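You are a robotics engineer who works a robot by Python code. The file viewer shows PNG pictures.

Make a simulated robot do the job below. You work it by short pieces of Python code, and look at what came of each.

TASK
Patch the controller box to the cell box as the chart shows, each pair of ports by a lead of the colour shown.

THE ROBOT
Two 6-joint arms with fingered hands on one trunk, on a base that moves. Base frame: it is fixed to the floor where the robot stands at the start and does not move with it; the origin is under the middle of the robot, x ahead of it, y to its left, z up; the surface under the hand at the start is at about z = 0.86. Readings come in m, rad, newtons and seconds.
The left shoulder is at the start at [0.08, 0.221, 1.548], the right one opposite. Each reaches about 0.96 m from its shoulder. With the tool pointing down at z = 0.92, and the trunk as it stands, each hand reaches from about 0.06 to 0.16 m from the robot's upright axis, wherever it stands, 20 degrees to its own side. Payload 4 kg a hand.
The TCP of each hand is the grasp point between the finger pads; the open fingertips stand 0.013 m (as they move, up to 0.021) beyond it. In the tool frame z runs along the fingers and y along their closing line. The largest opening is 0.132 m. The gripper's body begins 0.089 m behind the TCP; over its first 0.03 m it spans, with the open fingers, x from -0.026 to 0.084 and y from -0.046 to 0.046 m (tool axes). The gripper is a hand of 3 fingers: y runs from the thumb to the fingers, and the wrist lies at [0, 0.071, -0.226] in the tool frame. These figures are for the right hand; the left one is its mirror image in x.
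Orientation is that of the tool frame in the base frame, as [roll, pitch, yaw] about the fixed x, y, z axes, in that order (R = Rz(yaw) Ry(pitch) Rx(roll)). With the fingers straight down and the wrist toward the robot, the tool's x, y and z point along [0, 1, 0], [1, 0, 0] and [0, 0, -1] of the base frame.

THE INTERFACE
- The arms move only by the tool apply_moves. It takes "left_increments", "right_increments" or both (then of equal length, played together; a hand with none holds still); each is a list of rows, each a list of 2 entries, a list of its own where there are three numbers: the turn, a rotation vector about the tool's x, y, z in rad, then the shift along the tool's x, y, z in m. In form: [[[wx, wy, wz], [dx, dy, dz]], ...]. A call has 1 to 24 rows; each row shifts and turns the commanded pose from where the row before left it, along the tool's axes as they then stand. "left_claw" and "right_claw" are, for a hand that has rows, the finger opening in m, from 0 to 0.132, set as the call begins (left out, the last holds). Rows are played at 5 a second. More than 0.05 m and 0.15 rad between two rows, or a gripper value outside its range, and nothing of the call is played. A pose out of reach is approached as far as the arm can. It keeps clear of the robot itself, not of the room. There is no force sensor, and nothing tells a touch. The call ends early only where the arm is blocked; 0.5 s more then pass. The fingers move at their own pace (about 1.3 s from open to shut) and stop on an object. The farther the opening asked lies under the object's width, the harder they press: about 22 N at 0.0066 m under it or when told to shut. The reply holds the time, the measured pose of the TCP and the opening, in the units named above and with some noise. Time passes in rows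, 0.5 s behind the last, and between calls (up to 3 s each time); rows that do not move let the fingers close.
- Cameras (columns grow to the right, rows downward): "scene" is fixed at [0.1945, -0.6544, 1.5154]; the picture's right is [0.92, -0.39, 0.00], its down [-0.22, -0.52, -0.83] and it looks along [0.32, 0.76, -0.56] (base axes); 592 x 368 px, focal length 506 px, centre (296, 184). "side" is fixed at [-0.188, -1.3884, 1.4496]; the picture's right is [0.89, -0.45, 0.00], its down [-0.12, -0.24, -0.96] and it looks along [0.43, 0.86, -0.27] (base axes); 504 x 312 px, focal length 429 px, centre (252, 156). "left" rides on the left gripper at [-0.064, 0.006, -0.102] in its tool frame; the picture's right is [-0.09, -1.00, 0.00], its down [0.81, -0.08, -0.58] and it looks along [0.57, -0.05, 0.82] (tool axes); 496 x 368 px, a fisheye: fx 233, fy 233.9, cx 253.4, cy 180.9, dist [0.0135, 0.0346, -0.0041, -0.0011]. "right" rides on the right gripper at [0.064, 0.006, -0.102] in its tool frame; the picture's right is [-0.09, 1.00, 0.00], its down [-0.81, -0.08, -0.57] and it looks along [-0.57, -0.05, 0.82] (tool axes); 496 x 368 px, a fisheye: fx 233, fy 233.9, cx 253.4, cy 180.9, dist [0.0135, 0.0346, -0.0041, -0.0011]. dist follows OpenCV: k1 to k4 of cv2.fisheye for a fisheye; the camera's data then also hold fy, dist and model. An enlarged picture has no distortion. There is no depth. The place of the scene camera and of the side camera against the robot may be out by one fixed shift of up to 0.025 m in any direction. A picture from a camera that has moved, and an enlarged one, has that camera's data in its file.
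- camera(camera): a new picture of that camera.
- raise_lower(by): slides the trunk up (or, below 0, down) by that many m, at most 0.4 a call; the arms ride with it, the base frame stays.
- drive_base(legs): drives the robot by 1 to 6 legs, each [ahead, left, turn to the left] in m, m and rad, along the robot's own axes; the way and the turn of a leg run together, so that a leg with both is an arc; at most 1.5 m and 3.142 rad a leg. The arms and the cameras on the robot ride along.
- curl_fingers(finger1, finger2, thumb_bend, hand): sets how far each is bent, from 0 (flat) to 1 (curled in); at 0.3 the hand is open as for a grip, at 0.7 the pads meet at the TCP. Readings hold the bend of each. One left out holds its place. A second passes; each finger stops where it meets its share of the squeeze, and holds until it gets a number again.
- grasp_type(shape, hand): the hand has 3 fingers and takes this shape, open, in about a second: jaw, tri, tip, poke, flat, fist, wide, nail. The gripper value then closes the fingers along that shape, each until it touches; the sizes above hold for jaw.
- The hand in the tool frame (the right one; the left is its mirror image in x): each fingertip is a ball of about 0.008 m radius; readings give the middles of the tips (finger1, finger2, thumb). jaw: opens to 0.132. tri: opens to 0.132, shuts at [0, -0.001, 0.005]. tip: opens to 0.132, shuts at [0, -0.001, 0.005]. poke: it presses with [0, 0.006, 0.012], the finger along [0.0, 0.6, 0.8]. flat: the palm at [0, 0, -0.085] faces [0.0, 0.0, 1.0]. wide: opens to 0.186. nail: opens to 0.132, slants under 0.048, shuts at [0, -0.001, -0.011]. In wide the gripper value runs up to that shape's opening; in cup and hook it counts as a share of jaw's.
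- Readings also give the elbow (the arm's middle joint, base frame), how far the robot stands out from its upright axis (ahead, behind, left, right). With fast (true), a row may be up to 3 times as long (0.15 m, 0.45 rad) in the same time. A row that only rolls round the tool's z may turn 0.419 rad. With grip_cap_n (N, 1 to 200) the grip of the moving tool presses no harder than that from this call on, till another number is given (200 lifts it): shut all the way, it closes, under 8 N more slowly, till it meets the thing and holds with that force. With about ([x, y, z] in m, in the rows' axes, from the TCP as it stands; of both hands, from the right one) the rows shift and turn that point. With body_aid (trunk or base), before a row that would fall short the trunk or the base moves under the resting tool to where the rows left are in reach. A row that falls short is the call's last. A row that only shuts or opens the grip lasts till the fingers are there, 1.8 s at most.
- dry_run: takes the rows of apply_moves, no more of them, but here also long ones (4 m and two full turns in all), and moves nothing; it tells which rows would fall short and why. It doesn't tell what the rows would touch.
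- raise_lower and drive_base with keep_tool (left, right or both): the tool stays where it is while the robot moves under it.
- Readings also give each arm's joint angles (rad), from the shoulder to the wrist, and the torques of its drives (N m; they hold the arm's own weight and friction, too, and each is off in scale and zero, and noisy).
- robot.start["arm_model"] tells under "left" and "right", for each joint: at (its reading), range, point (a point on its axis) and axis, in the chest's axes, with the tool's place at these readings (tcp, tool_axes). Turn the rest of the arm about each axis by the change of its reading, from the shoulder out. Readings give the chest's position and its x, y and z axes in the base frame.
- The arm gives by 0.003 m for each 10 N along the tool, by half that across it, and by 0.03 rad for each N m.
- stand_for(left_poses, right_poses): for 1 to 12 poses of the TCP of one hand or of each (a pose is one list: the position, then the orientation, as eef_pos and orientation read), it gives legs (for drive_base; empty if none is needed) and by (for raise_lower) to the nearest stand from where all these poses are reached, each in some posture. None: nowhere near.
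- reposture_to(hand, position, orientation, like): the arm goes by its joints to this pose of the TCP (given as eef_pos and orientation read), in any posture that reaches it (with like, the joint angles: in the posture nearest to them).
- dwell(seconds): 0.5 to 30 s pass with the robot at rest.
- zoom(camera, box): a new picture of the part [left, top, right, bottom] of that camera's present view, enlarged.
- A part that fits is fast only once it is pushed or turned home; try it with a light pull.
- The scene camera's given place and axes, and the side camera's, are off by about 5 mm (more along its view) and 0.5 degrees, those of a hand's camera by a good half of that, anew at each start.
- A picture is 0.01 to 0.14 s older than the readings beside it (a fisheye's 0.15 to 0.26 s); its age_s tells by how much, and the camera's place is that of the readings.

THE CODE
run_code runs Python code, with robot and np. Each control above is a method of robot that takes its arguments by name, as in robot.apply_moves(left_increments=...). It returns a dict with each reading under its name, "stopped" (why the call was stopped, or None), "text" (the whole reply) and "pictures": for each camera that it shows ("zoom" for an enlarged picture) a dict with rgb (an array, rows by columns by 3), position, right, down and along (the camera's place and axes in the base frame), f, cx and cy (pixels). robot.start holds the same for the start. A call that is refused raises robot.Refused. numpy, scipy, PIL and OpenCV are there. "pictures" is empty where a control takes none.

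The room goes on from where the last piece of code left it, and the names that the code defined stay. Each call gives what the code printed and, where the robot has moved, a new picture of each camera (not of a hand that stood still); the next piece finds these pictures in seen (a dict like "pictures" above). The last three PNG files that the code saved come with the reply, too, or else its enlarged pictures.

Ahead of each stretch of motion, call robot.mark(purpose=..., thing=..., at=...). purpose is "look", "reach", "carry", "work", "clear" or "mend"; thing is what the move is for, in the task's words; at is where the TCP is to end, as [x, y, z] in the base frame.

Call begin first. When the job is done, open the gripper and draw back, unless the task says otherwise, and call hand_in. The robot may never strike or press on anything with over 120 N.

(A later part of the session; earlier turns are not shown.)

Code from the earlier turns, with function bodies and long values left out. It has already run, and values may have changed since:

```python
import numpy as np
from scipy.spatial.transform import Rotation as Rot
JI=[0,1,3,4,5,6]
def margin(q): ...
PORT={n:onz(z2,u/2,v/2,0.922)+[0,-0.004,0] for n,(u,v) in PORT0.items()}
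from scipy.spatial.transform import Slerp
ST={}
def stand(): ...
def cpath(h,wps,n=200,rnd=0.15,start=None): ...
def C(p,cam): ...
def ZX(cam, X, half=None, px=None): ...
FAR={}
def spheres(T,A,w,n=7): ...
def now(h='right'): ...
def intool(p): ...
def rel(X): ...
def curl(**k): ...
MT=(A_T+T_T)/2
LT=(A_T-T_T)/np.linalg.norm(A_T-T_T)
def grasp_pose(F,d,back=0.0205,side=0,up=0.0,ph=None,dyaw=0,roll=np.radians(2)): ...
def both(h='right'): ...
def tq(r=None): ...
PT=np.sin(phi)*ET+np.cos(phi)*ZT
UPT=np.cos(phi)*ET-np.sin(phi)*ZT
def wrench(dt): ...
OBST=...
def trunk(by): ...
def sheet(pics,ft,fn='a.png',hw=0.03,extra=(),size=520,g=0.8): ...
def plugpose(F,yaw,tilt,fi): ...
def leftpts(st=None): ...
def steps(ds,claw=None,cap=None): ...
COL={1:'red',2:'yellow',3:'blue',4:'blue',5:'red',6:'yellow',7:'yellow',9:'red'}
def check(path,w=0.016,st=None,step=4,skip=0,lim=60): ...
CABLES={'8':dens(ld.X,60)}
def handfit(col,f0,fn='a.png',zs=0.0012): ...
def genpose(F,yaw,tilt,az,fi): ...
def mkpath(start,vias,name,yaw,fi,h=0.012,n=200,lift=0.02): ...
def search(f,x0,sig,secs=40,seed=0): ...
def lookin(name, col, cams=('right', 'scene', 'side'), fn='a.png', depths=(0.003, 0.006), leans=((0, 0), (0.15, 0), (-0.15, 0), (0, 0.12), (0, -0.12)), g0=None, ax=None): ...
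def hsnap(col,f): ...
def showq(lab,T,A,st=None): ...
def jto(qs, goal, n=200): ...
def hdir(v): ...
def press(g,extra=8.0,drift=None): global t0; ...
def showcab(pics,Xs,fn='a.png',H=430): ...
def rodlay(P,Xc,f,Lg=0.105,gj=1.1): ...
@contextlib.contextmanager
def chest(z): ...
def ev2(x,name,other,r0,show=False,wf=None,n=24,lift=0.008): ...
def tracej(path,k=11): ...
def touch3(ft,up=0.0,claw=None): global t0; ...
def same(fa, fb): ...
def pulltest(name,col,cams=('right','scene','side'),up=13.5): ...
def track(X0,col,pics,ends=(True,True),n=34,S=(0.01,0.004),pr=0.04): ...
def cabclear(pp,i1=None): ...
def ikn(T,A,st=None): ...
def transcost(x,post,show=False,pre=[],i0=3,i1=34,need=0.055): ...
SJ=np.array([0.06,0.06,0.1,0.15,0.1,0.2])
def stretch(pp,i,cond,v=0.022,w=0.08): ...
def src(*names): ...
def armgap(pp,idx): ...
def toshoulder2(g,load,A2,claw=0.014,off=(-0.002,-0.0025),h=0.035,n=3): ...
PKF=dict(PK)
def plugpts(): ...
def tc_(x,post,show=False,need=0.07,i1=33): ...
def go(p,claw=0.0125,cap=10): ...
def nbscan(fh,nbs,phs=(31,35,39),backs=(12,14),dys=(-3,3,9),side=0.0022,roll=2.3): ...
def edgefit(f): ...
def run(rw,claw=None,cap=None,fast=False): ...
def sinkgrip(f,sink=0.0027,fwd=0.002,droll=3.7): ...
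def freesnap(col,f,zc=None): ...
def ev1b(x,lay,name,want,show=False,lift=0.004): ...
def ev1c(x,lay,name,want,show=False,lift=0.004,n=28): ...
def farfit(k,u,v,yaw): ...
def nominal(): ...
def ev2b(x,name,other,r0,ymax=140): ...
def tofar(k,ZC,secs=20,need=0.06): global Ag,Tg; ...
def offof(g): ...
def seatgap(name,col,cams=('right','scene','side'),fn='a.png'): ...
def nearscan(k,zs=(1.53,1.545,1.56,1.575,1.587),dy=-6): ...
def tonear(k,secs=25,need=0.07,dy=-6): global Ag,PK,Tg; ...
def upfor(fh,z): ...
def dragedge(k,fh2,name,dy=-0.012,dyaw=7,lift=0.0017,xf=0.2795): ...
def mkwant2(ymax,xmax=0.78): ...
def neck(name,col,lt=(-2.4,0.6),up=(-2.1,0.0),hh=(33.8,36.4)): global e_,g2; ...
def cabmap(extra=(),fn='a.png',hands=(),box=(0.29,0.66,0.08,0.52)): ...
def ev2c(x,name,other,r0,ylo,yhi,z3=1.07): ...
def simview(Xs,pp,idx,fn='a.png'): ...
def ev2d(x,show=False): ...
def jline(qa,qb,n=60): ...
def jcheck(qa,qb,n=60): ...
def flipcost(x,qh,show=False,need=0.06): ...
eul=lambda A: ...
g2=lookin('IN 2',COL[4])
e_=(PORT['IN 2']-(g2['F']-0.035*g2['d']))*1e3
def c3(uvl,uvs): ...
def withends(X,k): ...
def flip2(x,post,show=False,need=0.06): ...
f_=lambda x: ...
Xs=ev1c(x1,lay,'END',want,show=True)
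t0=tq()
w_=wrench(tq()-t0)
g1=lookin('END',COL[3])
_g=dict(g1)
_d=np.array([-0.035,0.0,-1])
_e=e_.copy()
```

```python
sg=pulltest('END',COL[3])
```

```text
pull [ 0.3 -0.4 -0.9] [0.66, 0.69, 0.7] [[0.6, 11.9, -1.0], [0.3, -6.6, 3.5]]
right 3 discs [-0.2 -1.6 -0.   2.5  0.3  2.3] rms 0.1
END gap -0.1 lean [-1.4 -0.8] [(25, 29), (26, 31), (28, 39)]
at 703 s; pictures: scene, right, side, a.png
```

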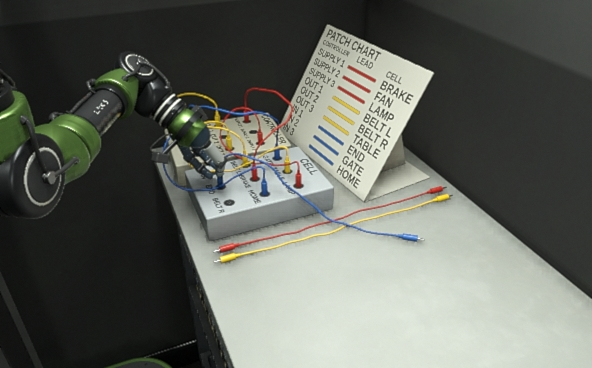

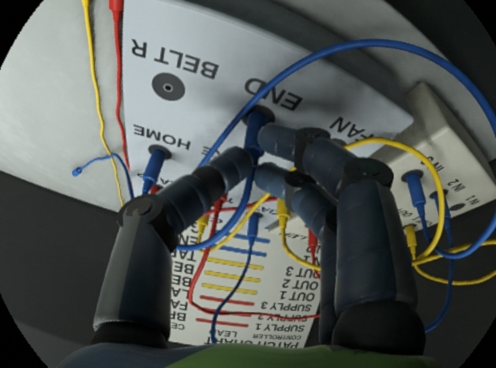

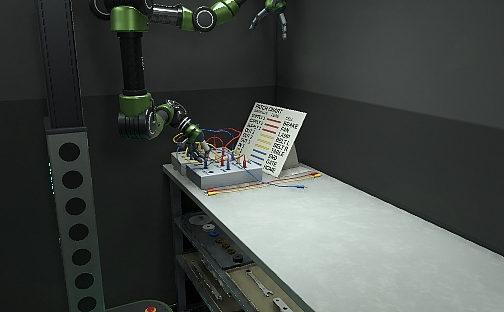

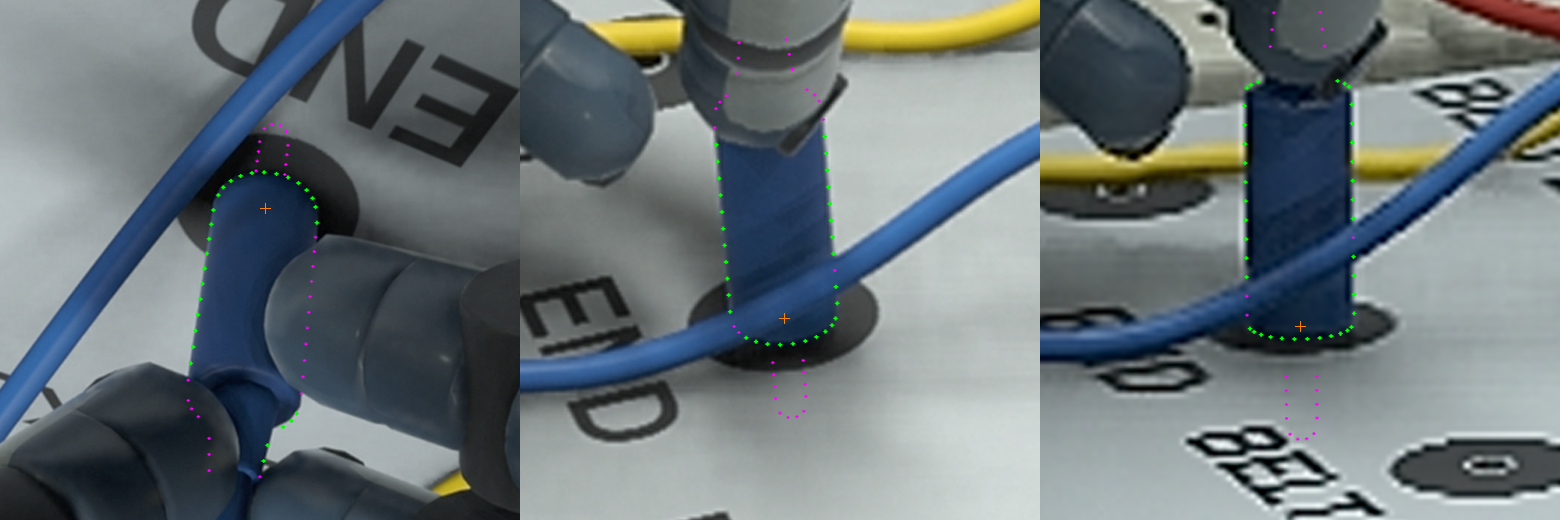

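```python
def backout(thing,d=0.055,claw=0.016,up=0.0):
    T,A=both(); robot.mark(purpose='clear',thing=thing,at=(T-A[:,2]*d+[0,0,up]).tolist())
    run([[[0,0,0],[0,0,0]],[[0,0,0],[0,0,-0.1*d]],[[0,0,0],[0,0,-0.2*d]],[[0,0,0],(np.array([0,0,-0.3*d])+A.T@[0,0,0.3*up]).tolist()],[[0,0,0],(np.array([0,0,-0.4*d])+A.T@[0,0,0.7*up]).tolist()]],claw=claw,cap=9)
backout('blue lead plug in END',0.055)
farfit(3,417,238,-40)
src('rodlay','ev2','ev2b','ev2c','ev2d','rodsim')
```

```text
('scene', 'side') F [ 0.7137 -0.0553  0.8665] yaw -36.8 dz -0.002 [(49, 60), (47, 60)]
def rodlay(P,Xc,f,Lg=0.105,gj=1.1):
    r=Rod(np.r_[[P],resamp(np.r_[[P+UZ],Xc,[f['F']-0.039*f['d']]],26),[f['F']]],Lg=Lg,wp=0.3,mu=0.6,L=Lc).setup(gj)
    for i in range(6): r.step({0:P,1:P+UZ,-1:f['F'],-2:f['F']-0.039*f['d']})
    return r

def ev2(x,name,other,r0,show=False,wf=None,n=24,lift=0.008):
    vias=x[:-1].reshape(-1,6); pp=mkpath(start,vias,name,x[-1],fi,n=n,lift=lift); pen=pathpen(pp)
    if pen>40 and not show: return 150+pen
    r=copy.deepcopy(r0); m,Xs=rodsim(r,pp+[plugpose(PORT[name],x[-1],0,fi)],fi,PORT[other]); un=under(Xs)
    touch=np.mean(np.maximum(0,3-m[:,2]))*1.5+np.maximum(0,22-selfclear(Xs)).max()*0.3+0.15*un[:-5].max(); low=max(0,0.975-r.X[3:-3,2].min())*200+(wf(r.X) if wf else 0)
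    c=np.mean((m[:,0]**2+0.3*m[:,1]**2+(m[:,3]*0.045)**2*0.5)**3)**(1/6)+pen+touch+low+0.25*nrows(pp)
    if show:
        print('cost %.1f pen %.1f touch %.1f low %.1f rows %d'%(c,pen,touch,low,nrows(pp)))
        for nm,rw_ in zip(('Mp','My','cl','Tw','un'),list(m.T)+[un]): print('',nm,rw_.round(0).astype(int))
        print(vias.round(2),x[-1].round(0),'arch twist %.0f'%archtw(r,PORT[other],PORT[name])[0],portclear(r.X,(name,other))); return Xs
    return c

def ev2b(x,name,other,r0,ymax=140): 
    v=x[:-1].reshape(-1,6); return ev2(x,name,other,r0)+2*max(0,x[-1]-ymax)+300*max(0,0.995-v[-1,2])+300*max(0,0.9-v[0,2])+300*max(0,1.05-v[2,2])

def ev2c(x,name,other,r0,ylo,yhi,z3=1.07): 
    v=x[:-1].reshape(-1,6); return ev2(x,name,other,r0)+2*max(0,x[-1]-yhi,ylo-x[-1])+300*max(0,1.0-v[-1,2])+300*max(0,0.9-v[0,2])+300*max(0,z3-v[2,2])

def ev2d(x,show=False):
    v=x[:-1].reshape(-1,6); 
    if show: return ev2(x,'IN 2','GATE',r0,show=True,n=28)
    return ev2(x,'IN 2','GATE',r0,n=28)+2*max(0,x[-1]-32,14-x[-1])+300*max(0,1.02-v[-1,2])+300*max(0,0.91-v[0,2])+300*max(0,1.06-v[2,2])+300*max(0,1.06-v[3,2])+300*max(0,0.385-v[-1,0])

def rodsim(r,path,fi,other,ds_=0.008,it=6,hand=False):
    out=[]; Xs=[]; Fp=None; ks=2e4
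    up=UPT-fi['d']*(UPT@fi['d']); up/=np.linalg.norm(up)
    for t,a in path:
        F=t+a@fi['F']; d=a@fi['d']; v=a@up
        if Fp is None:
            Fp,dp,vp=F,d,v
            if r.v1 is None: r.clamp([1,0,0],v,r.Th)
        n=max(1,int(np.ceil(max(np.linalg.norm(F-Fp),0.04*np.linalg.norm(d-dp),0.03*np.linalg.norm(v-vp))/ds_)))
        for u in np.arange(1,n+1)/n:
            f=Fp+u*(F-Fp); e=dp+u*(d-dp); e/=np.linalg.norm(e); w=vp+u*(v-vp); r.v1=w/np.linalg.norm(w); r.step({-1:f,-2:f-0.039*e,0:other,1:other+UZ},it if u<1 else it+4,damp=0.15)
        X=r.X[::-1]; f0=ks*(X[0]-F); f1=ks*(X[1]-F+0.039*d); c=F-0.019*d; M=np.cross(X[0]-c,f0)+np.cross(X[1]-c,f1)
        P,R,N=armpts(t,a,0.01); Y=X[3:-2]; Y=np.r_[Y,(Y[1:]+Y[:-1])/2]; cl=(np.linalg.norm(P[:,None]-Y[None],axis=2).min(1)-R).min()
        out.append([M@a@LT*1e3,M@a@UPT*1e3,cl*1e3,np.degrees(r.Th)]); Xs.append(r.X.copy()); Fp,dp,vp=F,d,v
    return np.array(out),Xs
at 705 s; pictures: scene, right, side, a.png
```

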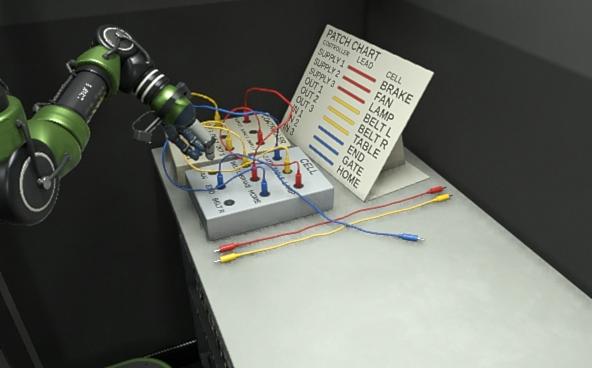

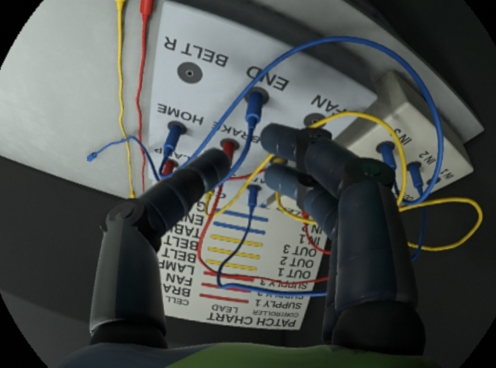

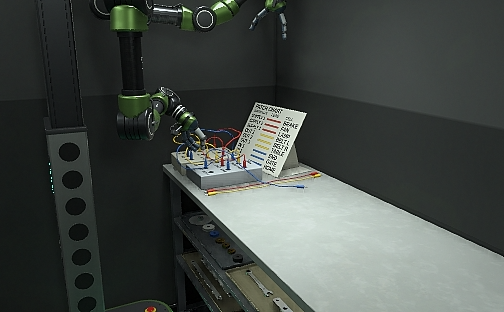

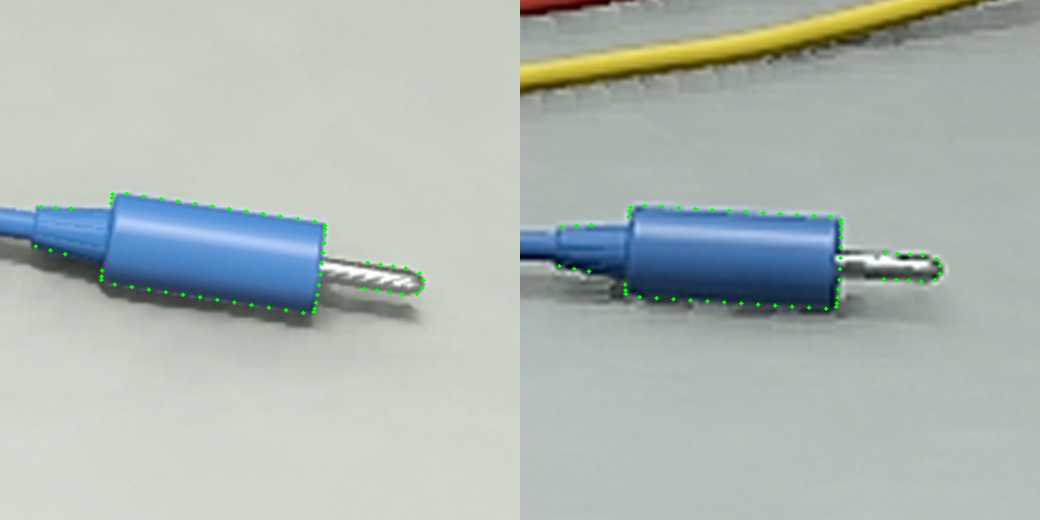

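```python
pv2=[C(ZX('scene',[0.55,0.08,0.93],px=135),'scene'),C(ZX('left',[0.55,0.08,0.93],px=70),'left'),C(ZX('side',[0.55,0.08,0.93],px=75),'side')]
X0=Xs[-1][1:-1].copy(); X0[0]=PORT['END']+[0,0,0.038]; X0[-1]=FAR[3]['F']-0.039*FAR[3]['d']
X3=track(X0,'blue',pv2,ends=(True,False)); showcab(pv2,[X3]); print(X3[::3].round(3))
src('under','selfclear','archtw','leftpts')
```

```text
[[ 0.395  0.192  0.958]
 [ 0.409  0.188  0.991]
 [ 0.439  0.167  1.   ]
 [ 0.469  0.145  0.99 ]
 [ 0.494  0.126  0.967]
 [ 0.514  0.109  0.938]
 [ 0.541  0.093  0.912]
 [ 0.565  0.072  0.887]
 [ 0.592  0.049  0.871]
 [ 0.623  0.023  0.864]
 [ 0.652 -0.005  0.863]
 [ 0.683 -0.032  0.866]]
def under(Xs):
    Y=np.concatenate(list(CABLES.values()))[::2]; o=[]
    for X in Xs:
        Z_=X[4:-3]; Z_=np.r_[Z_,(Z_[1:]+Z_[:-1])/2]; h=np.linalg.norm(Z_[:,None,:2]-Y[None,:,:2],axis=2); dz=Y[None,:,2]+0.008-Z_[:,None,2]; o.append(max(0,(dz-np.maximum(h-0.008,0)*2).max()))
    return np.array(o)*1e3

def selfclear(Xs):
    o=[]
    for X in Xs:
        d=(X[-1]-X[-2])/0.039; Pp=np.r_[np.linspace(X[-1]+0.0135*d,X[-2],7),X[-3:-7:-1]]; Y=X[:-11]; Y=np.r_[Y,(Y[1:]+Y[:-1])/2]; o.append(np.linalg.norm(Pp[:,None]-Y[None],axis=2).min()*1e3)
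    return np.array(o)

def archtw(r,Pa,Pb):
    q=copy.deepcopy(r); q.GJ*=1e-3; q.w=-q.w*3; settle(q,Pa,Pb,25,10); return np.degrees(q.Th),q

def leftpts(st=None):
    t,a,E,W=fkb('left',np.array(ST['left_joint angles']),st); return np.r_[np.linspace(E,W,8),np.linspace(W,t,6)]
at 705 s; pictures: a.png
```

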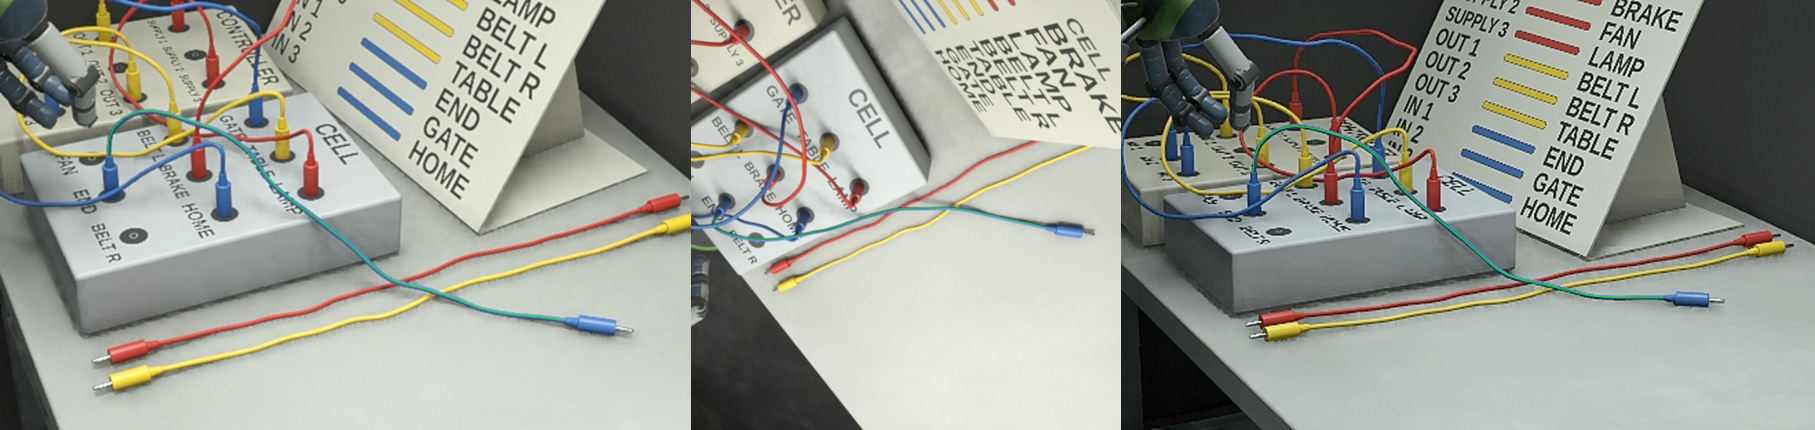

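```python
ZC=1.44
Tg,Ag=grasp_pose(FAR[3]['F'],FAR[3]['d'],**PKF); start=(Tg+[0,0,0.012],Ag)
fi=dict(F=Ag.T@(FAR[3]['F']-Tg),d=Ag.T@FAR[3]['d']); print(rel(fi['F']),np.degrees([fi['d']@LT,fi['d']@UPT]))
# the grip as it usually settles
fi=dict(F=MT+0.0145*PT-0.003*UPT,d=(PT+0.03*UPT)/np.linalg.norm(PT+0.03*UPT))
r0=rodlay(PORT['END'],X3[1:-1],dict(F=start[0]+start[1]@fi['F'],d=start[1]@fi['d']))
with chest(ZC):
    showq('far',Tg,Ag)
    for yw in (150,160,170): showq('IN 1 %d'%yw,*plugpose(PORT['IN 1']+[0,0,0.008],yw,0,fi))
    x0=np.r_[0.70,-0.08,0.93,125,62,128, 0.62,0.10,1.10,140,46,167, 0.52,0.32,1.10,160,28,215, 0.42,0.44,1.02,162,10,235, 162]
    Xs=ev2(x0,'IN 1','END',r0,show=True)
    pp=mkpath(start,x0[:-1].reshape(-1,6),'IN 1',x0[-1],fi,n=24,lift=0.008); simview(Xs,pp,[0,4,8,12,16,20,24])
```

```text
[15.26 -0.51 -1.45] [0.0048 1.8894]
far                    F [-0.17  0.18  1.28  3.09  0.5  -1.47] m-0.22 b0.20  N [-0.17  0.18  1.28 -0.06 -0.5   1.67] m0.93 b0.20
IN 1 150               F [-0.78  0.54  1.13 -2.28  1.25 -0.65] m0.58 b0.26  N [-0.78  0.54  1.13  0.86 -1.25  2.49] m0.51 b0.26
IN 1 160               F [-0.78  0.63  0.97 -2.22  1.35 -0.81] m0.62 b0.28  N [-0.78  0.63  0.97  0.92 -1.35  2.33] m0.62 b0.28
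IN 1 170               F [-0.78  0.74  0.78 -2.19  1.43 -0.98] m0.43 b0.30  N [-0.78  0.74  0.78  0.95 -1.43  2.16] m0.43 b0.30
cost 19.6 pen 0.0 touch 1.1 low 0.0 rows 21
 Mp [ 9 12 12 11 11 10  8  5  2  1  2  3  4  5  7  9 11 13 14 16 17 16 15 13 12]
 My [ 0  0 -2 -4 -4 -6 -7 -7 -3  4  8  7  5  3  1  0 -1 -1 -2 -1  0  2  2  1 -1]
 cl [31 36 35 35 35 34 33 33 32 32 35 37 38 37 37 36 37 37 37 37 38 39 39 39 38]
 Tw [ -2   5  23  31  30  34  38  32  20  12  19  30  40  51  62  73  85  95 105 117 132 149 165 183 196]
 un [ 0  0  0  0  0  0  8  2  0  0  0  0  0  0  0  0  0  0  0  0  0  0  0  0 14]
[[  0.7   -0.08   0.93 125.    62.   128.  ]
 [  0.62   0.1    1.1  140.    46.   167.  ]
 [  0.52   0.32   1.1  160.    28.   215.  ]
 [  0.42   0.44   1.02 162.    10.   235.  ]] 162.0 arch twist 233 {}
at 705 s; pictures: a.png
```

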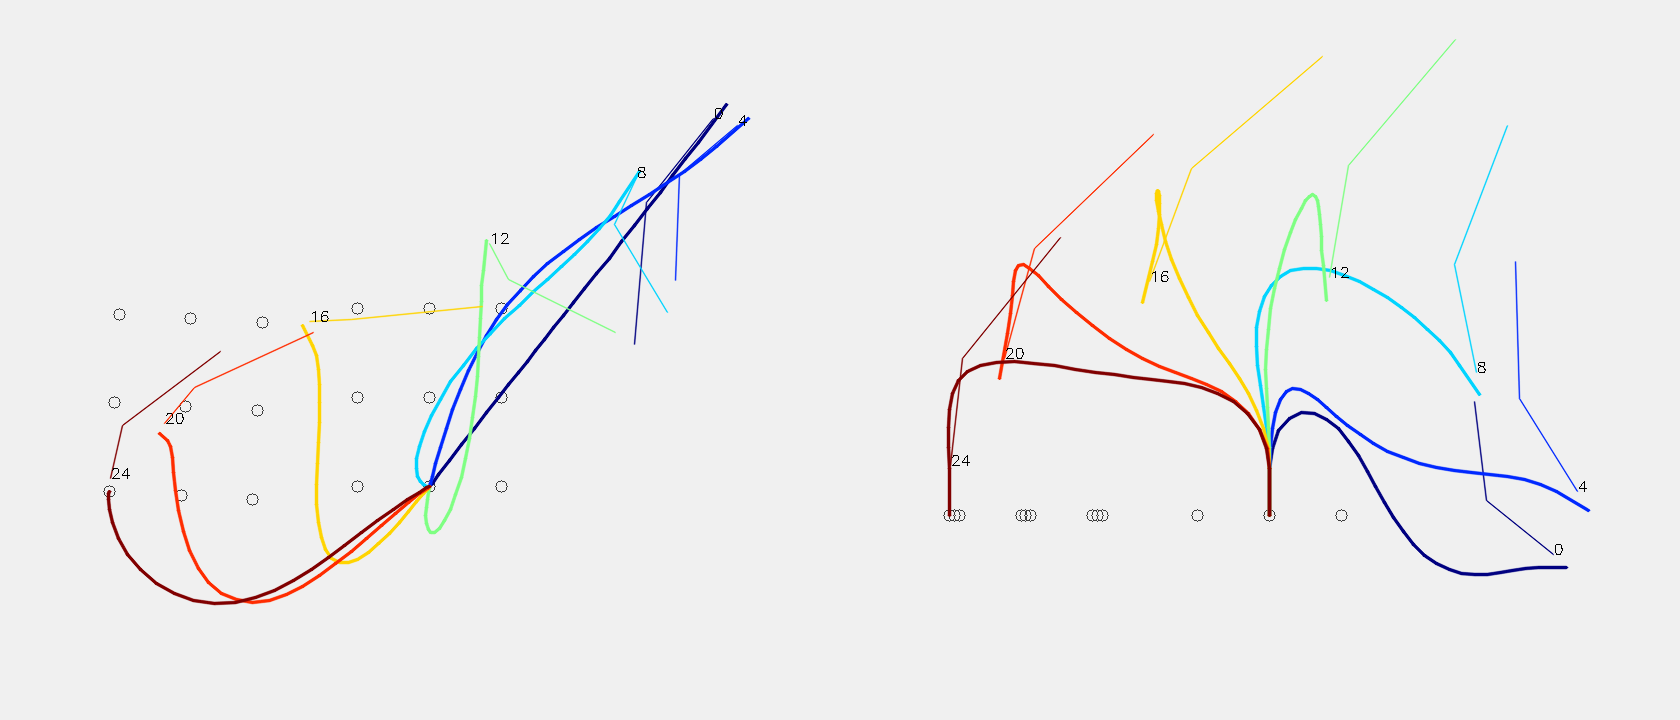

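```python
for z in (1.44,1.47):
    with chest(z):
        pp=mkpath(start,x0[:-1].reshape(-1,6),'IN 1',x0[-1],fi,lift=0.008); print(z,check(pp,lim=90)); print(leftpts()[[0,7,13]].round(2).tolist())
CABLES['3']=X3
ZC=1.45; p=tofar(3,ZC)
```

```text
1.44 margin (0.32, 116, 5) body 0.20 dq 0.08 rows 22 qend [-0.78  0.65  1.    0.92 -1.4   2.34] {'cell': (31, 'ball', 0), 'ctrl': (20, 'B0', 199), 'chart': (71, 'T2', 0), 'table': (11, 'T0', 0), 'left': (6, 'T2', 199), 'face': (69, 'T2', 0), 'leftarm': (42, 'fore', 172), 'cab8': (71, 'A2', 199), 'cab9': (36, 'B2', 199), 'cab7': (58, 'A2', 199), 'cab6': (-3, 'T0', 192), 'cab5': (19, 'cam', 199), 'cab4': (19, 'A1', 199)}
[[0.45, 0.35, 1.39], [0.74, 0.32, 1.58], [0.74, 0.31, 1.34]]
1.47 margin (0.37, 120, 5) body 0.21 dq 0.09 rows 22 qend [-0.78  0.66  0.89  0.94 -1.34  2.26] {'cell': (31, 'ball', 0), 'ctrl': (20, 'B0', 199), 'chart': (71, 'T2', 0), 'table': (11, 'T0', 0), 'left': (6, 'T2', 199), 'face': (69, 'T2', 0), 'leftarm': (67, 'fore', 168), 'cab8': (71, 'A2', 199), 'cab9': (36, 'B2', 199), 'cab7': (58, 'A2', 199), 'cab6': (-3, 'T0', 192), 'cab5': (19, 'cam', 199), 'cab4': (19, 'A1', 199)}
[[0.45, 0.35, 1.42], [0.74, 0.32, 1.61], [0.74, 0.31, 1.37]]
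evals 1072 cost 54.1
len 0.49 rot 3.75 clear 0.028
0 [0.366 0.185 1.013] z [ 0.41  0.07 -0.91] W [0.24 0.23 1.21]
33 [0.47  0.213 1.038] z [ 0.72  0.27 -0.64] W [0.29 0.22 1.2 ]
66 [0.548 0.19  1.052] z [ 0.89  0.26 -0.38] W [0.35 0.19 1.17]
99 [0.6   0.119 1.03 ] z [ 0.96  0.12 -0.26] W [0.39 0.14 1.14]
132 [0.633 0.049 1.011] z [ 0.98 -0.09 -0.16] W [0.42 0.09 1.11]
165 [ 0.667 -0.013  1.008] z [ 0.9  -0.4  -0.17] W [0.46 0.05 1.11]
199 [ 0.701 -0.044  1.   ] z [ 0.7  -0.55 -0.45] W [0.51 0.02 1.13]
margin (0.17, 0, 5) body 0.09 dq 0.08 rows 29 qend [-0.17  0.18  1.31 -0.05 -0.53  1.67] {'cab8': (26, 'cam', 108), 'cab9': (36, 'cam', 128), 'cab7': (58, 'T0', 52), 'cab6': (47, 'B0', 28), 'cab5': (2, 'T0', 52), 'cab4': (-6, 'A1', 20), 'cab3': (12, 'cam', 100)}
at 705 s; pictures: none, as the robot has not moved
```

```python
def tofar2(k,ZC,seeds,secs=20,need=0.05,i0=2):
    global Tg,Ag
    Tg,Ag=grasp_pose(FAR[k]['F'],FAR[k]['d'],**PKF); dz=stand()[3]-ZC; H=(Tg+[0,0,0.018+dz],Ag); qh=ikn(*H); T,A=both(); sl=Slerp([0,1],Rot.from_matrix([A,Ag]))
    x0=np.concatenate([ikn(np.array(s[:3]),sl(s[3]).as_matrix())[JI] for s in seeds])
    xt=search(lambda x:transcost(x,[qh],need=need,i0=i0,i1=40),x0,np.tile(SJ,len(seeds))*0.6,secs=secs); qs=transcost(xt,[qh],show=True,i0=i0,i1=40); p=jto(qs,H); tracej(p,7); print(check(p)); return p
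ZC=1.46
p=tofar2(3,ZC,[(0.38,0.10,1.07,0.15),(0.54,0.0,1.08,0.55)],secs=25,need=0.055)
print(OBST['left'])
with chest(ZC):
    for yw in (130,140,150,160,170):
        t,a=plugpose(PORT['IN 1']+[0,0,0.008],yw,0,fi); P_,R_,N_=spheres(t,a,0.014,5); j_=(P_[:,1]+R_).argmax(); print(yw,N_[j_],(P_[j_,1]+R_[j_]).round(3),margin(ikn(t,a)).round(2))
```

```text
evals 1280 cost 32.8
len 0.42 rot 3.75 clear 0.055
0 [0.366 0.185 1.013] z [ 0.41  0.07 -0.91] W [0.24 0.23 1.21]
33 [0.416 0.153 1.039] z [ 0.41  0.23 -0.88] W [0.31 0.17 1.25]
66 [0.465 0.122 1.039] z [ 0.49  0.38 -0.79] W [0.36 0.1  1.25]
99 [0.534 0.079 1.028] z [ 0.71  0.43 -0.56] W [0.4  0.01 1.21]
132 [0.588 0.036 1.013] z [ 0.91  0.15 -0.39] W [0.41 0.   1.17]
165 [ 0.65  -0.016  1.009] z [ 0.91 -0.28 -0.29] W [0.45 0.01 1.14]
199 [ 0.701 -0.044  0.99 ] z [ 0.7  -0.55 -0.45] W [0.51 0.02 1.12]
margin (0.17, 0, 5) body 0.08 dq 0.12 rows 29 qend [-0.17  0.18  1.27 -0.06 -0.5   1.67] {'cab8': (52, 'B0', 68), 'cab5': (55, 'B0', 72), 'cab4': (34, 'A1', 36), 'cab3': (29, 'A0', 20)}
([-2, 0.515, 0], [2, 2, 3])
130 T2 0.489 0.19
140 T2 0.496 0.38
150 T2 0.502 0.56
160 T2 0.508 0.55
170 T2 0.512 0.33
at 705 s; pictures: none, as the robot has not moved
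```

```python
robot.mark(purpose='reach',thing='blue lead: far plug',at=Tg.tolist())
go(p); T,A=both(); trunk(Tg[2]+0.018-T[2]); print(ST['right_eef_pos'],stand())
PK=PKF; fh=handfit(COL[3],FAR[3])
```

```text
24 rows fast True [0.6994, -0.0464, 0.9939] [ 0.7011 -0.0443  0.9901] (0.0048, 0.1639, 0.002, 1.5569)
[0.7004, -0.0461, 0.8943] (0.0042, 0.1638, 0.002, 1.4582)
plug [ 0.712  -0.0505  0.8643] yaw -36.7 [(40, 46)] rel [ 12.47  -2.88 -21.36]
at 712 s; pictures: scene, right, left, side, a.png
```

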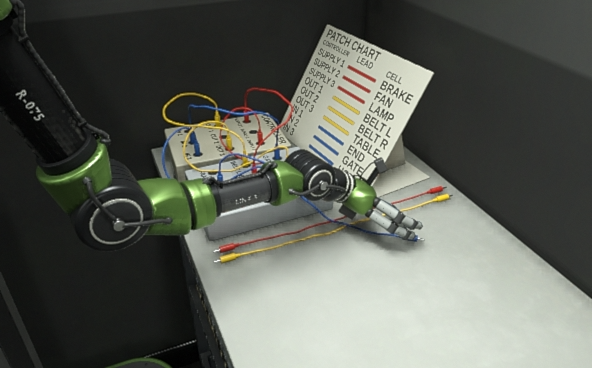

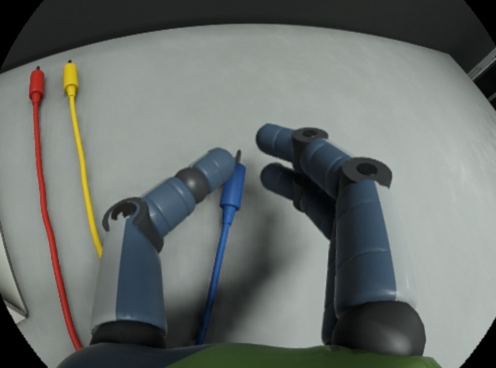

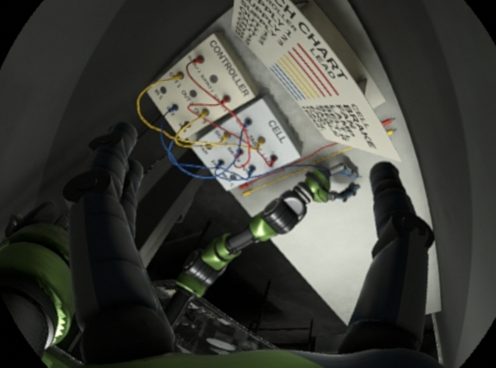

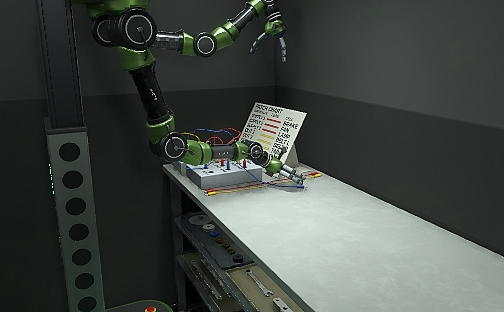

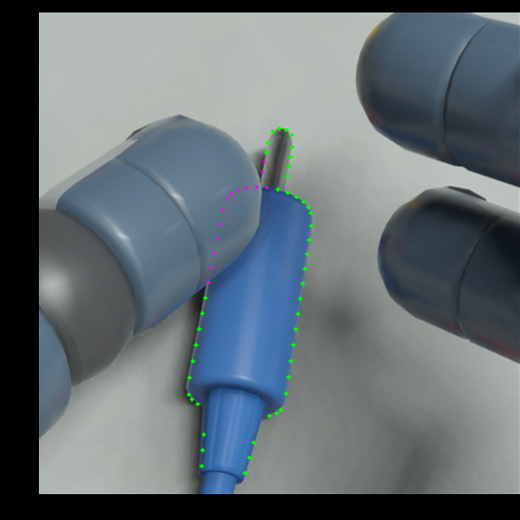

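```python
touch3(fh,up=0.0003)
fh2=handfit(COL[3],fh)
```

```text
force [ 1.4 -0.5  1.6] z 0.8769 cmd 0.8741 tips [[0.6, 15.1, 0.7], [-0.8, -15.9, -0.7]]
plug [ 0.7142 -0.0526  0.8647] yaw -36.7 [(45, 54)] rel [14.82 -0.33 -3.22]
at 713 s; pictures: scene, right, side, a.png
```

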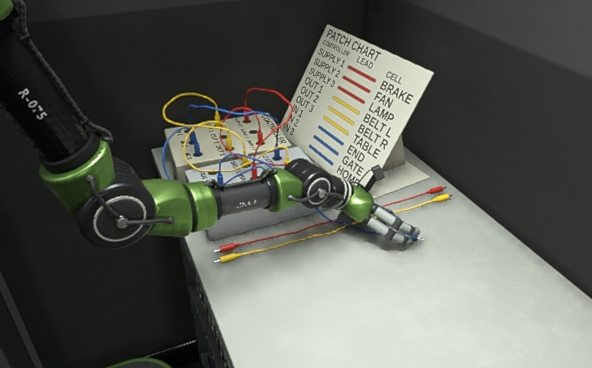

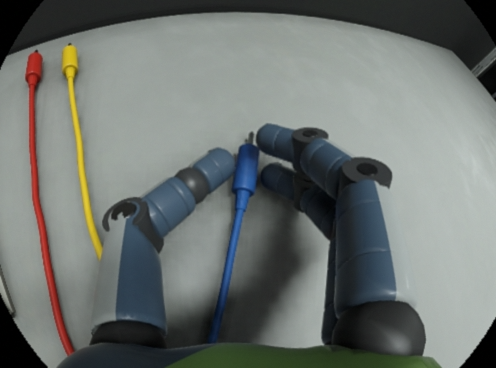

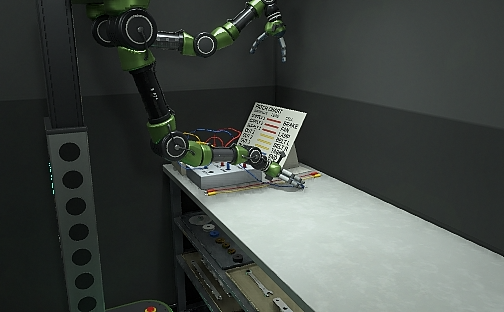

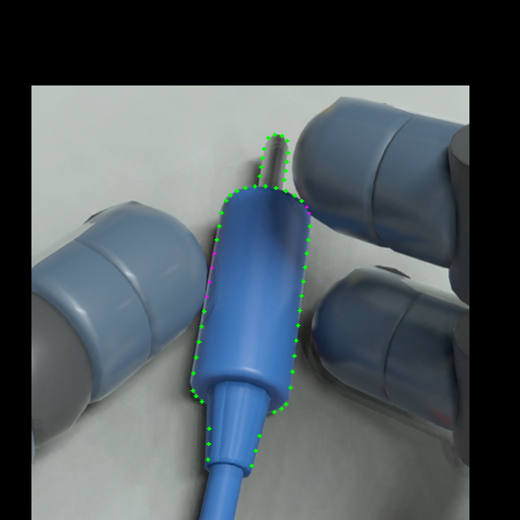

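```python
steps([(0,0,-0.8)]); print(wrench(tq()-t0).round(1),ST['right_eef_pos'])
curl(finger2=0.705,thumb_bend=0.69)
tn,an=now(); f1=hsnap(COL[3],dict(F=an.T@(fh2['F']-tn),d=an.T@fh2['d'])); print(wrench(tq()-t0).round(1),ST['right_eef_pos']); sheet([intool(f1['pics'][0])],f1,'a.png')
```

```text
[-0.2  0.8  3.5] [0.7007, -0.042, 0.8768]
bend [0.67, 0.67, 0.67] tips rel [[9.52, 5.62, 19.56], [0.52, 13.63, -0.61], [-0.69, -14.09, 0.21]] w 0.014
t 715.4 F [15.  -2.4 -3.1] lat/up [-5.4 -1.5] off [0.7 2.5] [(40, 47)] [0.67, 0.67, 0.67] [[0.5, 13.6, -0.6], [-0.7, -14.1, 0.2]]
[-1.1 -0.7  5.3] [0.7003, -0.0429, 0.8771]
at 716 s; pictures: scene, side, a.png
```

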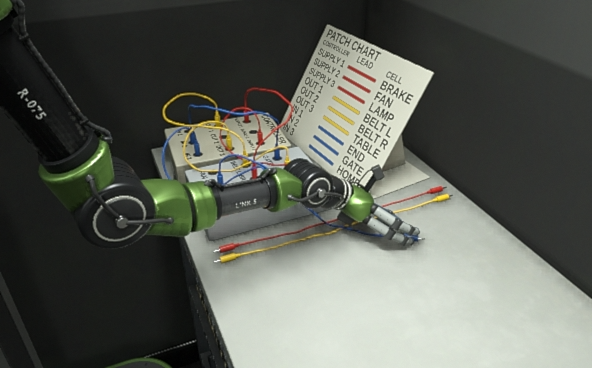

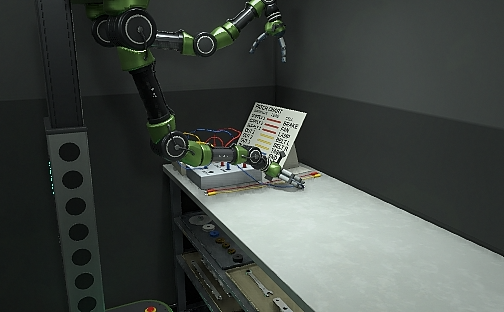

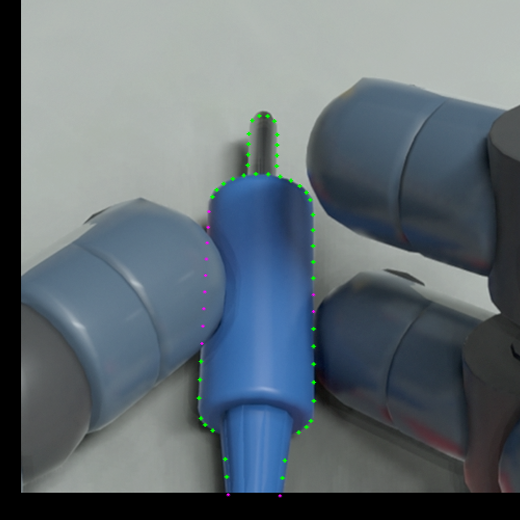

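```python
robot.mark(purpose='carry',thing='blue lead: far plug to IN 1',at=(PORT['IN 1']+[0,0,0.04]).tolist())
steps([(0,0,z) for z in (1.3,0.9,0.9,1.1,2,3,4)])
f2=hsnap(COL[3],f1); same(f1,f2); print(ST['right_eef_pos']); sheet([intool(f2['pics'][0])],f2,'a.png')
```

```text
t 717.7 F [16.3 -1.7 -3.8] lat/up [-1.3  2.8] off [-0.2  3.4] [(35, 41)] [0.67, 0.69, 0.68] [[0.7, 10.8, -2.3], [1.9, -14.0, -0.1]]
moved in view: face [ 0.5 -0.3] tail [-2.  -0.1]
[0.7012, -0.0412, 0.8862]
at 718 s; pictures: scene, right, side, a.png
```

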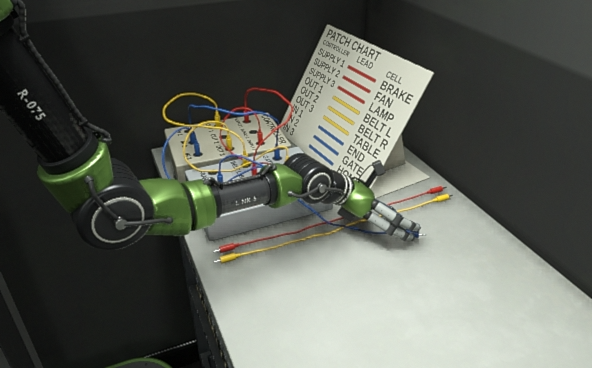

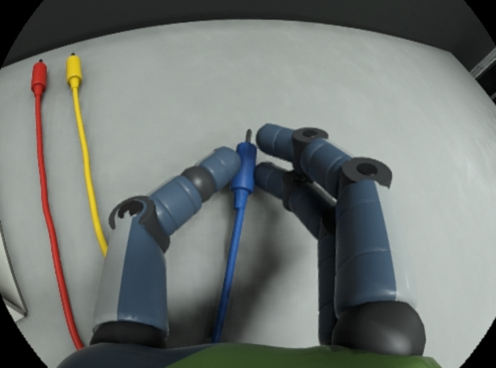

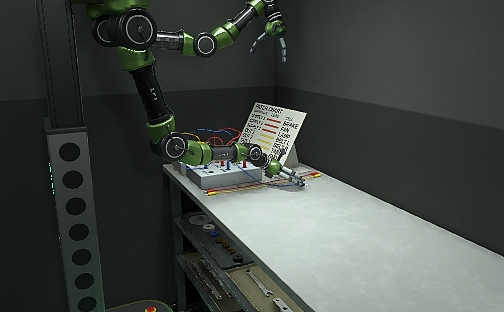

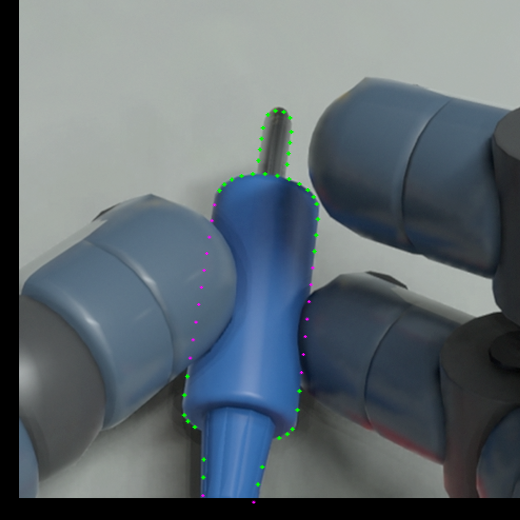

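```python
CABLES.pop('3'); fi=dict(F=f2['F'],d=f2['d']); start=both()
r0=rodlay(PORT['END'],X3[1:-1],dict(F=start[0]+start[1]@fi['F'],d=start[1]@fi['d']))
x0=np.r_[0.70,-0.08,0.93,120,62,128, 0.62,0.10,1.10,135,46,167, 0.52,0.32,1.10,148,28,215, 0.42,0.44,1.02,152,10,235, 152]
sg_=np.r_[np.tile([0.012,0.012,0.008,6,5,8],4),1.0]
f_=lambda x:ev2c(x,'IN 1','END',r0,148,155,z3=1.09)+300*max(0,1.015-x[20])+300*max(0,x[19]-0.455)
x2=search(f_,x0,sg_,secs=110); Xs=ev2(x2,'IN 1','END',r0,show=True)
pp=mkpath(start,x2[:-1].reshape(-1,6),'IN 1',x2[-1],fi,lift=0.008); print(check(pp,lim=70)); print(cabclear(pp)[::10].round(0))
simview(Xs,mkpath(start,x2[:-1].reshape(-1,6),'IN 1',x2[-1],fi,n=24,lift=0.008),[0,4,8,12,16,20,24])
```

```text
evals 321 cost 16.6
cost 16.6 pen 0.0 touch 0.2 low 0.0 rows 25
 Mp [ 8 10 11 11  7  3 -1 -2 -1  2  4  6  8  9 11 12 12 10  7  0 -7 -9 -8 -4  6]
 My [ 2  3  3  4  9 12 12 11  9  8  8  6  5  3  2  1  0  1  1  2  5  6  6  3  0]
 cl [31 37 37 37 39 39 36 34 36 38 38 38 38 38 37 37 37 37 37 37 14  0  3 11 37]
 Tw [  0   1   8  10  -5  -3  14  36  54  66  71  74  77  81  86  93 108 133 172 210 233 245 254 260 239]
 un [ 0  0  0  0  0  0  0  0  0  0  0  0  0  0  0  0  0  0  0  0  0  0  0  0 11]
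[[  0.71  -0.1    0.92 118.71  69.11 129.86]
 [  0.57   0.12   1.12 109.7   37.77 173.36]
 [  0.51   0.31   1.09 163.88  17.05 240.7 ]
 [  0.45   0.44   1.02 154.41  30.81 295.98]] 152.0 arch twist 260 {}
margin (0.24, 136, 5) body 0.18 dq 0.13 rows 27 qend [-0.77  0.58  1.06  0.89 -1.29  2.46] {'cell': (28, 'ball', 0), 'ctrl': (22, 'B0', 199), 'chart': (68, 'T2', 0), 'table': (9, 'T0', 0), 'left': (12, 'T2', 196), 'face': (67, 'T2', 0), 'leftarm': (66, 'wrist', 140), 'cab8': (64, 'A2', 199), 'cab9': (14, 'B2', 164), 'cab7': (52, 'B2', 180), 'cab6': (-4, 'T0', 192), 'cab5': (10, 'cam', 172), 'cab4': (14, 'A1', 199)}
[ 66.  97. 134. 162. 160. 167. 140. 133. 110.  81.  60.  54.  59.  69.  66.  45.  23.  11.   9.  -1.]
at 718 s; pictures: a.png
```

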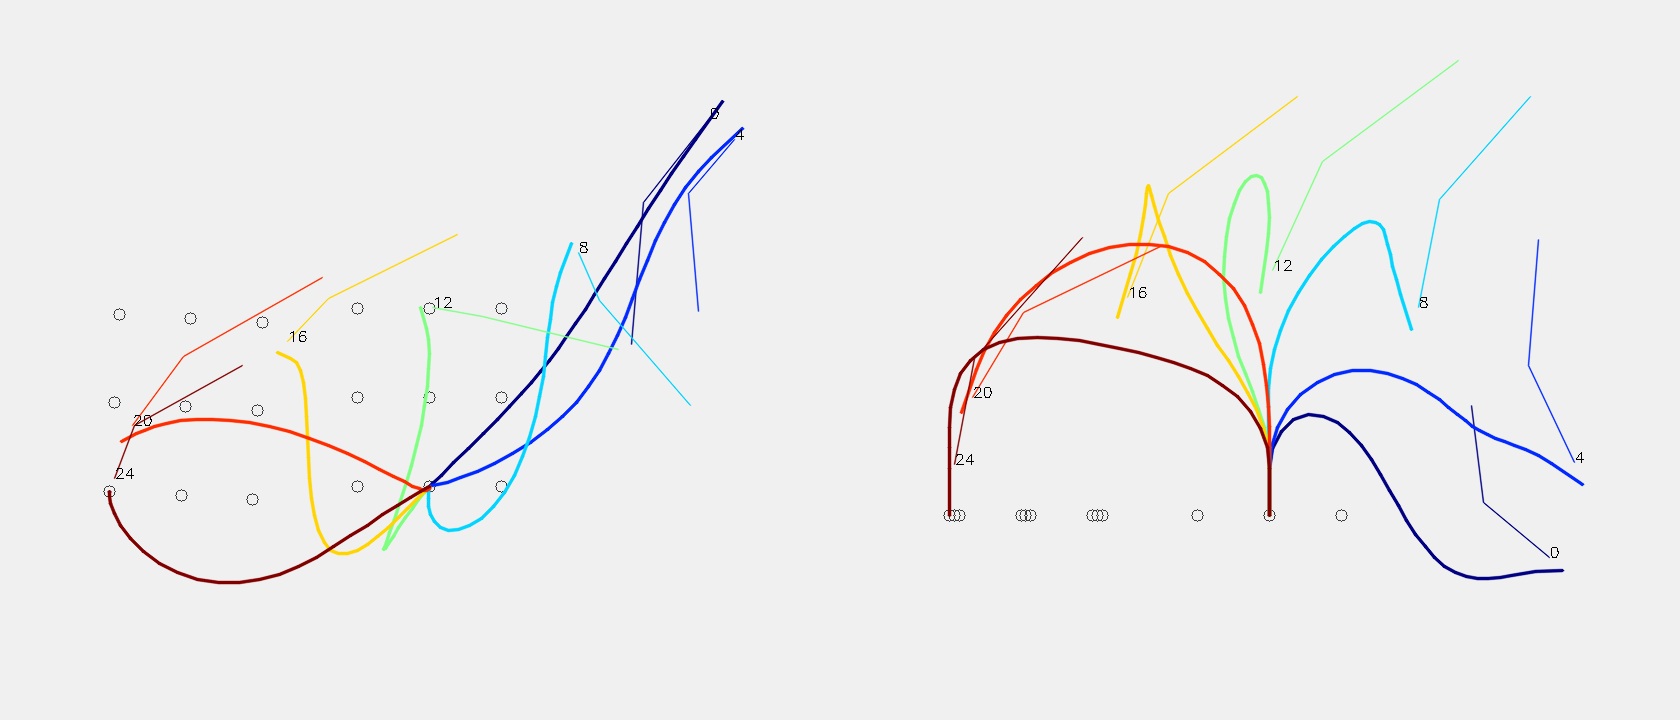

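```python
def mkpath2(start,vias,name,yaw,fi,h=0.012,n=200,lift=0.008,off=(0,0),hp=0.058):
    P=PORT[name]; wps=([(start[0]+[0,0,lift],start[1])] if lift else [])+[genpose(v[:3],*v[3:],fi) for v in vias]+[plugpose(P+[off[0],off[1],hp],yaw,0,fi),plugpose(P+[0,0,0.0135+h],yaw,0,fi)]
    return cpath('right',wps,start=start,n=n,rnd=0.12)
x2[18:24]=[0.425,0.425,1.025,152,12,245]
f_=lambda x:ev2c(x,'IN 1','END',r0,148,155,z3=1.09)+300*max(0,1.015-x[20])+300*max(0,x[19]-0.435)+max(0,x[22]-15)+0.3*max(0,x[23]-260)+0.3*max(0,x[15]-158)
x2=search(f_,x2,sg_*0.7,secs=70,seed=3); Xs=ev2(x2,'IN 1','END',r0,show=True)
for off in ((0,0),(0.004,-0.008),(0.006,-0.012)):
    pp=mkpath2(start,x2[:-1].reshape(-1,6),'IN 1',x2[-1],fi,off=off); print(check(pp,lim=30)); print(cabclear(pp)[150::4].round(0))
```

```text
evals 207 cost 18.1
cost 18.1 pen 0.0 touch 0.0 low 0.0 rows 21
 Mp [ 8 11 10  9  7  4  1 -1 -2 -1  2  5  6  5  5  6  7  8 10 12 14 16 16 16 15]
 My [ 2  5  8 11 13 14 15 15 14 12 10  9  9  8  7  5  3  0 -2 -3 -2  1  4  4  1]
 cl [31 37 38 39 40 40 40 38 37 38 39 39 39 39 38 38 37 37 36 36 37 38 40 40 39]
 Tw [  0 -19 -37 -44 -45 -40 -27  -6  17  37  53  64  74  84  96 109 121 129 136 145 154 162 174 188 200]
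 un [ 0  0  0  0  0  0  0  0  0  0  0  0  0  0  0  0  0  0  0  0  0  0  0  0 17]
[[  0.67  -0.05   0.9  124.05  64.21 141.81]
 [  0.57   0.11   1.12 121.56  29.22 183.65]
 [  0.51   0.3    1.09 146.09  33.06 235.07]
 [  0.49   0.41   1.02 164.15  14.01 259.  ]] 150.0 arch twist 263 {}
margin (0.43, 192, 6) body 0.18 dq 0.12 rows 22 qend [-0.77  0.55  1.1   0.87 -1.26  2.51] {'cell': (28, 'ball', 0), 'ctrl': (22, 'B0', 199), 'table': (9, 'T0', 0), 'left': (14, 'T2', 199), 'cab9': (16, 'B1', 172), 'cab6': (-4, 'T0', 192), 'cab5': (12, 'cam', 199), 'cab4': (12, 'A1', 199)}
[42. 32. 26. 26. 24. 20. 19. 23. 18.  9.  0. -3.  0.]
margin (0.43, 192, 6) body 0.18 dq 0.12 rows 22 qend [-0.77  0.55  1.1   0.87 -1.26  2.51] {'cell': (28, 'ball', 0), 'ctrl': (22, 'B0', 199), 'table': (9, 'T0', 0), 'left': (14, 'T2', 199), 'cab9': (16, 'B1', 176), 'cab6': (-3, 'T1', 196), 'cab5': (12, 'cam', 199), 'cab4': (12, 'A1', 199)}
[41. 32. 26. 26. 24. 20. 18. 20. 21. 13.  4. -2. -0.]
margin (0.44, 192, 6) body 0.18 dq 0.12 rows 22 qend [-0.77  0.55  1.1   0.87 -1.26  2.51] {'cell': (28, 'ball', 0), 'ctrl': (22, 'B0', 199), 'table': (9, 'T0', 0), 'left': (14, 'T2', 199), 'cab9': (15, 'B1', 176), 'cab6': (-5, 'T1', 196), 'cab5': (12, 'cam', 199), 'cab4': (12, 'A1', 199)}
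[41. 31. 26. 26. 23. 19. 18. 19. 23. 15.  7. -1. -0.]
at 718 s; pictures: none, as the robot has not moved
```

```python
x2[18:24]=[0.45,0.42,1.033,156,13,250]; x2[:3]=[0.675,-0.052,0.91]; Xs=ev2(x2,'IN 1','END',r0,show=True)
pp=mkpath2(start,x2[:-1].reshape(-1,6),'IN 1',x2[-1],fi,off=(0.003,-0.006)); print(check(pp,lim=30)); print(cabclear(pp)[100::6].round(0))
robot.mark(purpose='carry',thing='blue lead: far plug to IN 1',at=pp[-1][0].tolist())
j=stretch(pp,0,lambda T:np.arange(len(T))>=95,v=0.026,w=0.08)
f3=hsnap(COL[3],f2); same(f2,f3)
```

```text
cost 18.8 pen 0.0 touch 0.0 low 0.0 rows 21
 Mp [ 8 11 11  9  8  5  2  0 -1 -1  1  4  6  6  5  5  6  9 12 15 16 17 17 16 15]
 My [ 2  4  8 10 12 14 15 15 14 12 10  9  9  9  8  6  4  2  0  0  1  3  5  4  1]
 cl [31 37 38 39 39 40 40 39 37 38 39 39 39 39 39 38 38 37 37 37 38 39 40 40 39]
 Tw [  0 -16 -33 -39 -39 -36 -26  -9  13  33  49  60  70  79  90 103 115 123 128 136 146 158 172 188 200]
 un [ 0  0  0  0  0  0  0  0  0  0  0  0  0  0  0  0  0  0  0  0  0  0  0  0 17]
[[  0.68  -0.05   0.91 124.05  64.21 141.81]
 [  0.57   0.11   1.12 121.56  29.22 183.65]
 [  0.51   0.3    1.09 146.09  33.06 235.07]
 [  0.45   0.42   1.03 156.    13.   250.  ]] 150.0 arch twist 263 {}
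margin (0.43, 192, 6) body 0.19 dq 0.07 rows 22 qend [-0.77  0.55  1.1   0.87 -1.26  2.51] {'cell': (28, 'ball', 0), 'ctrl': (22, 'B0', 199), 'table': (9, 'T0', 0), 'left': (14, 'T2', 199), 'cab6': (-3, 'T1', 192), 'cab5': (12, 'cam', 199), 'cab4': (12, 'A1', 199)}
[113.  90.  69.  56.  54.  52.  51.  57.  60.  54.  45.  42.  42.  39.  22.   5.  -4.]
at 95 [0.5743, 0.091, 1.1204] 19 rows
t 722.4 F [16.1 -0.9 -3. ] lat/up [-3.4 -2.3] off [1.3 2. ] [(28, 37)] [0.67, 0.67, 0.7] [[2.0, 12.6, -2.1], [0.7, -10.1, 1.4]]
moved in view: face [ 1.  -0.1] tail [ 2.8 -0.8]
at 722 s; pictures: scene, right, side, 3109_zoom.png
```

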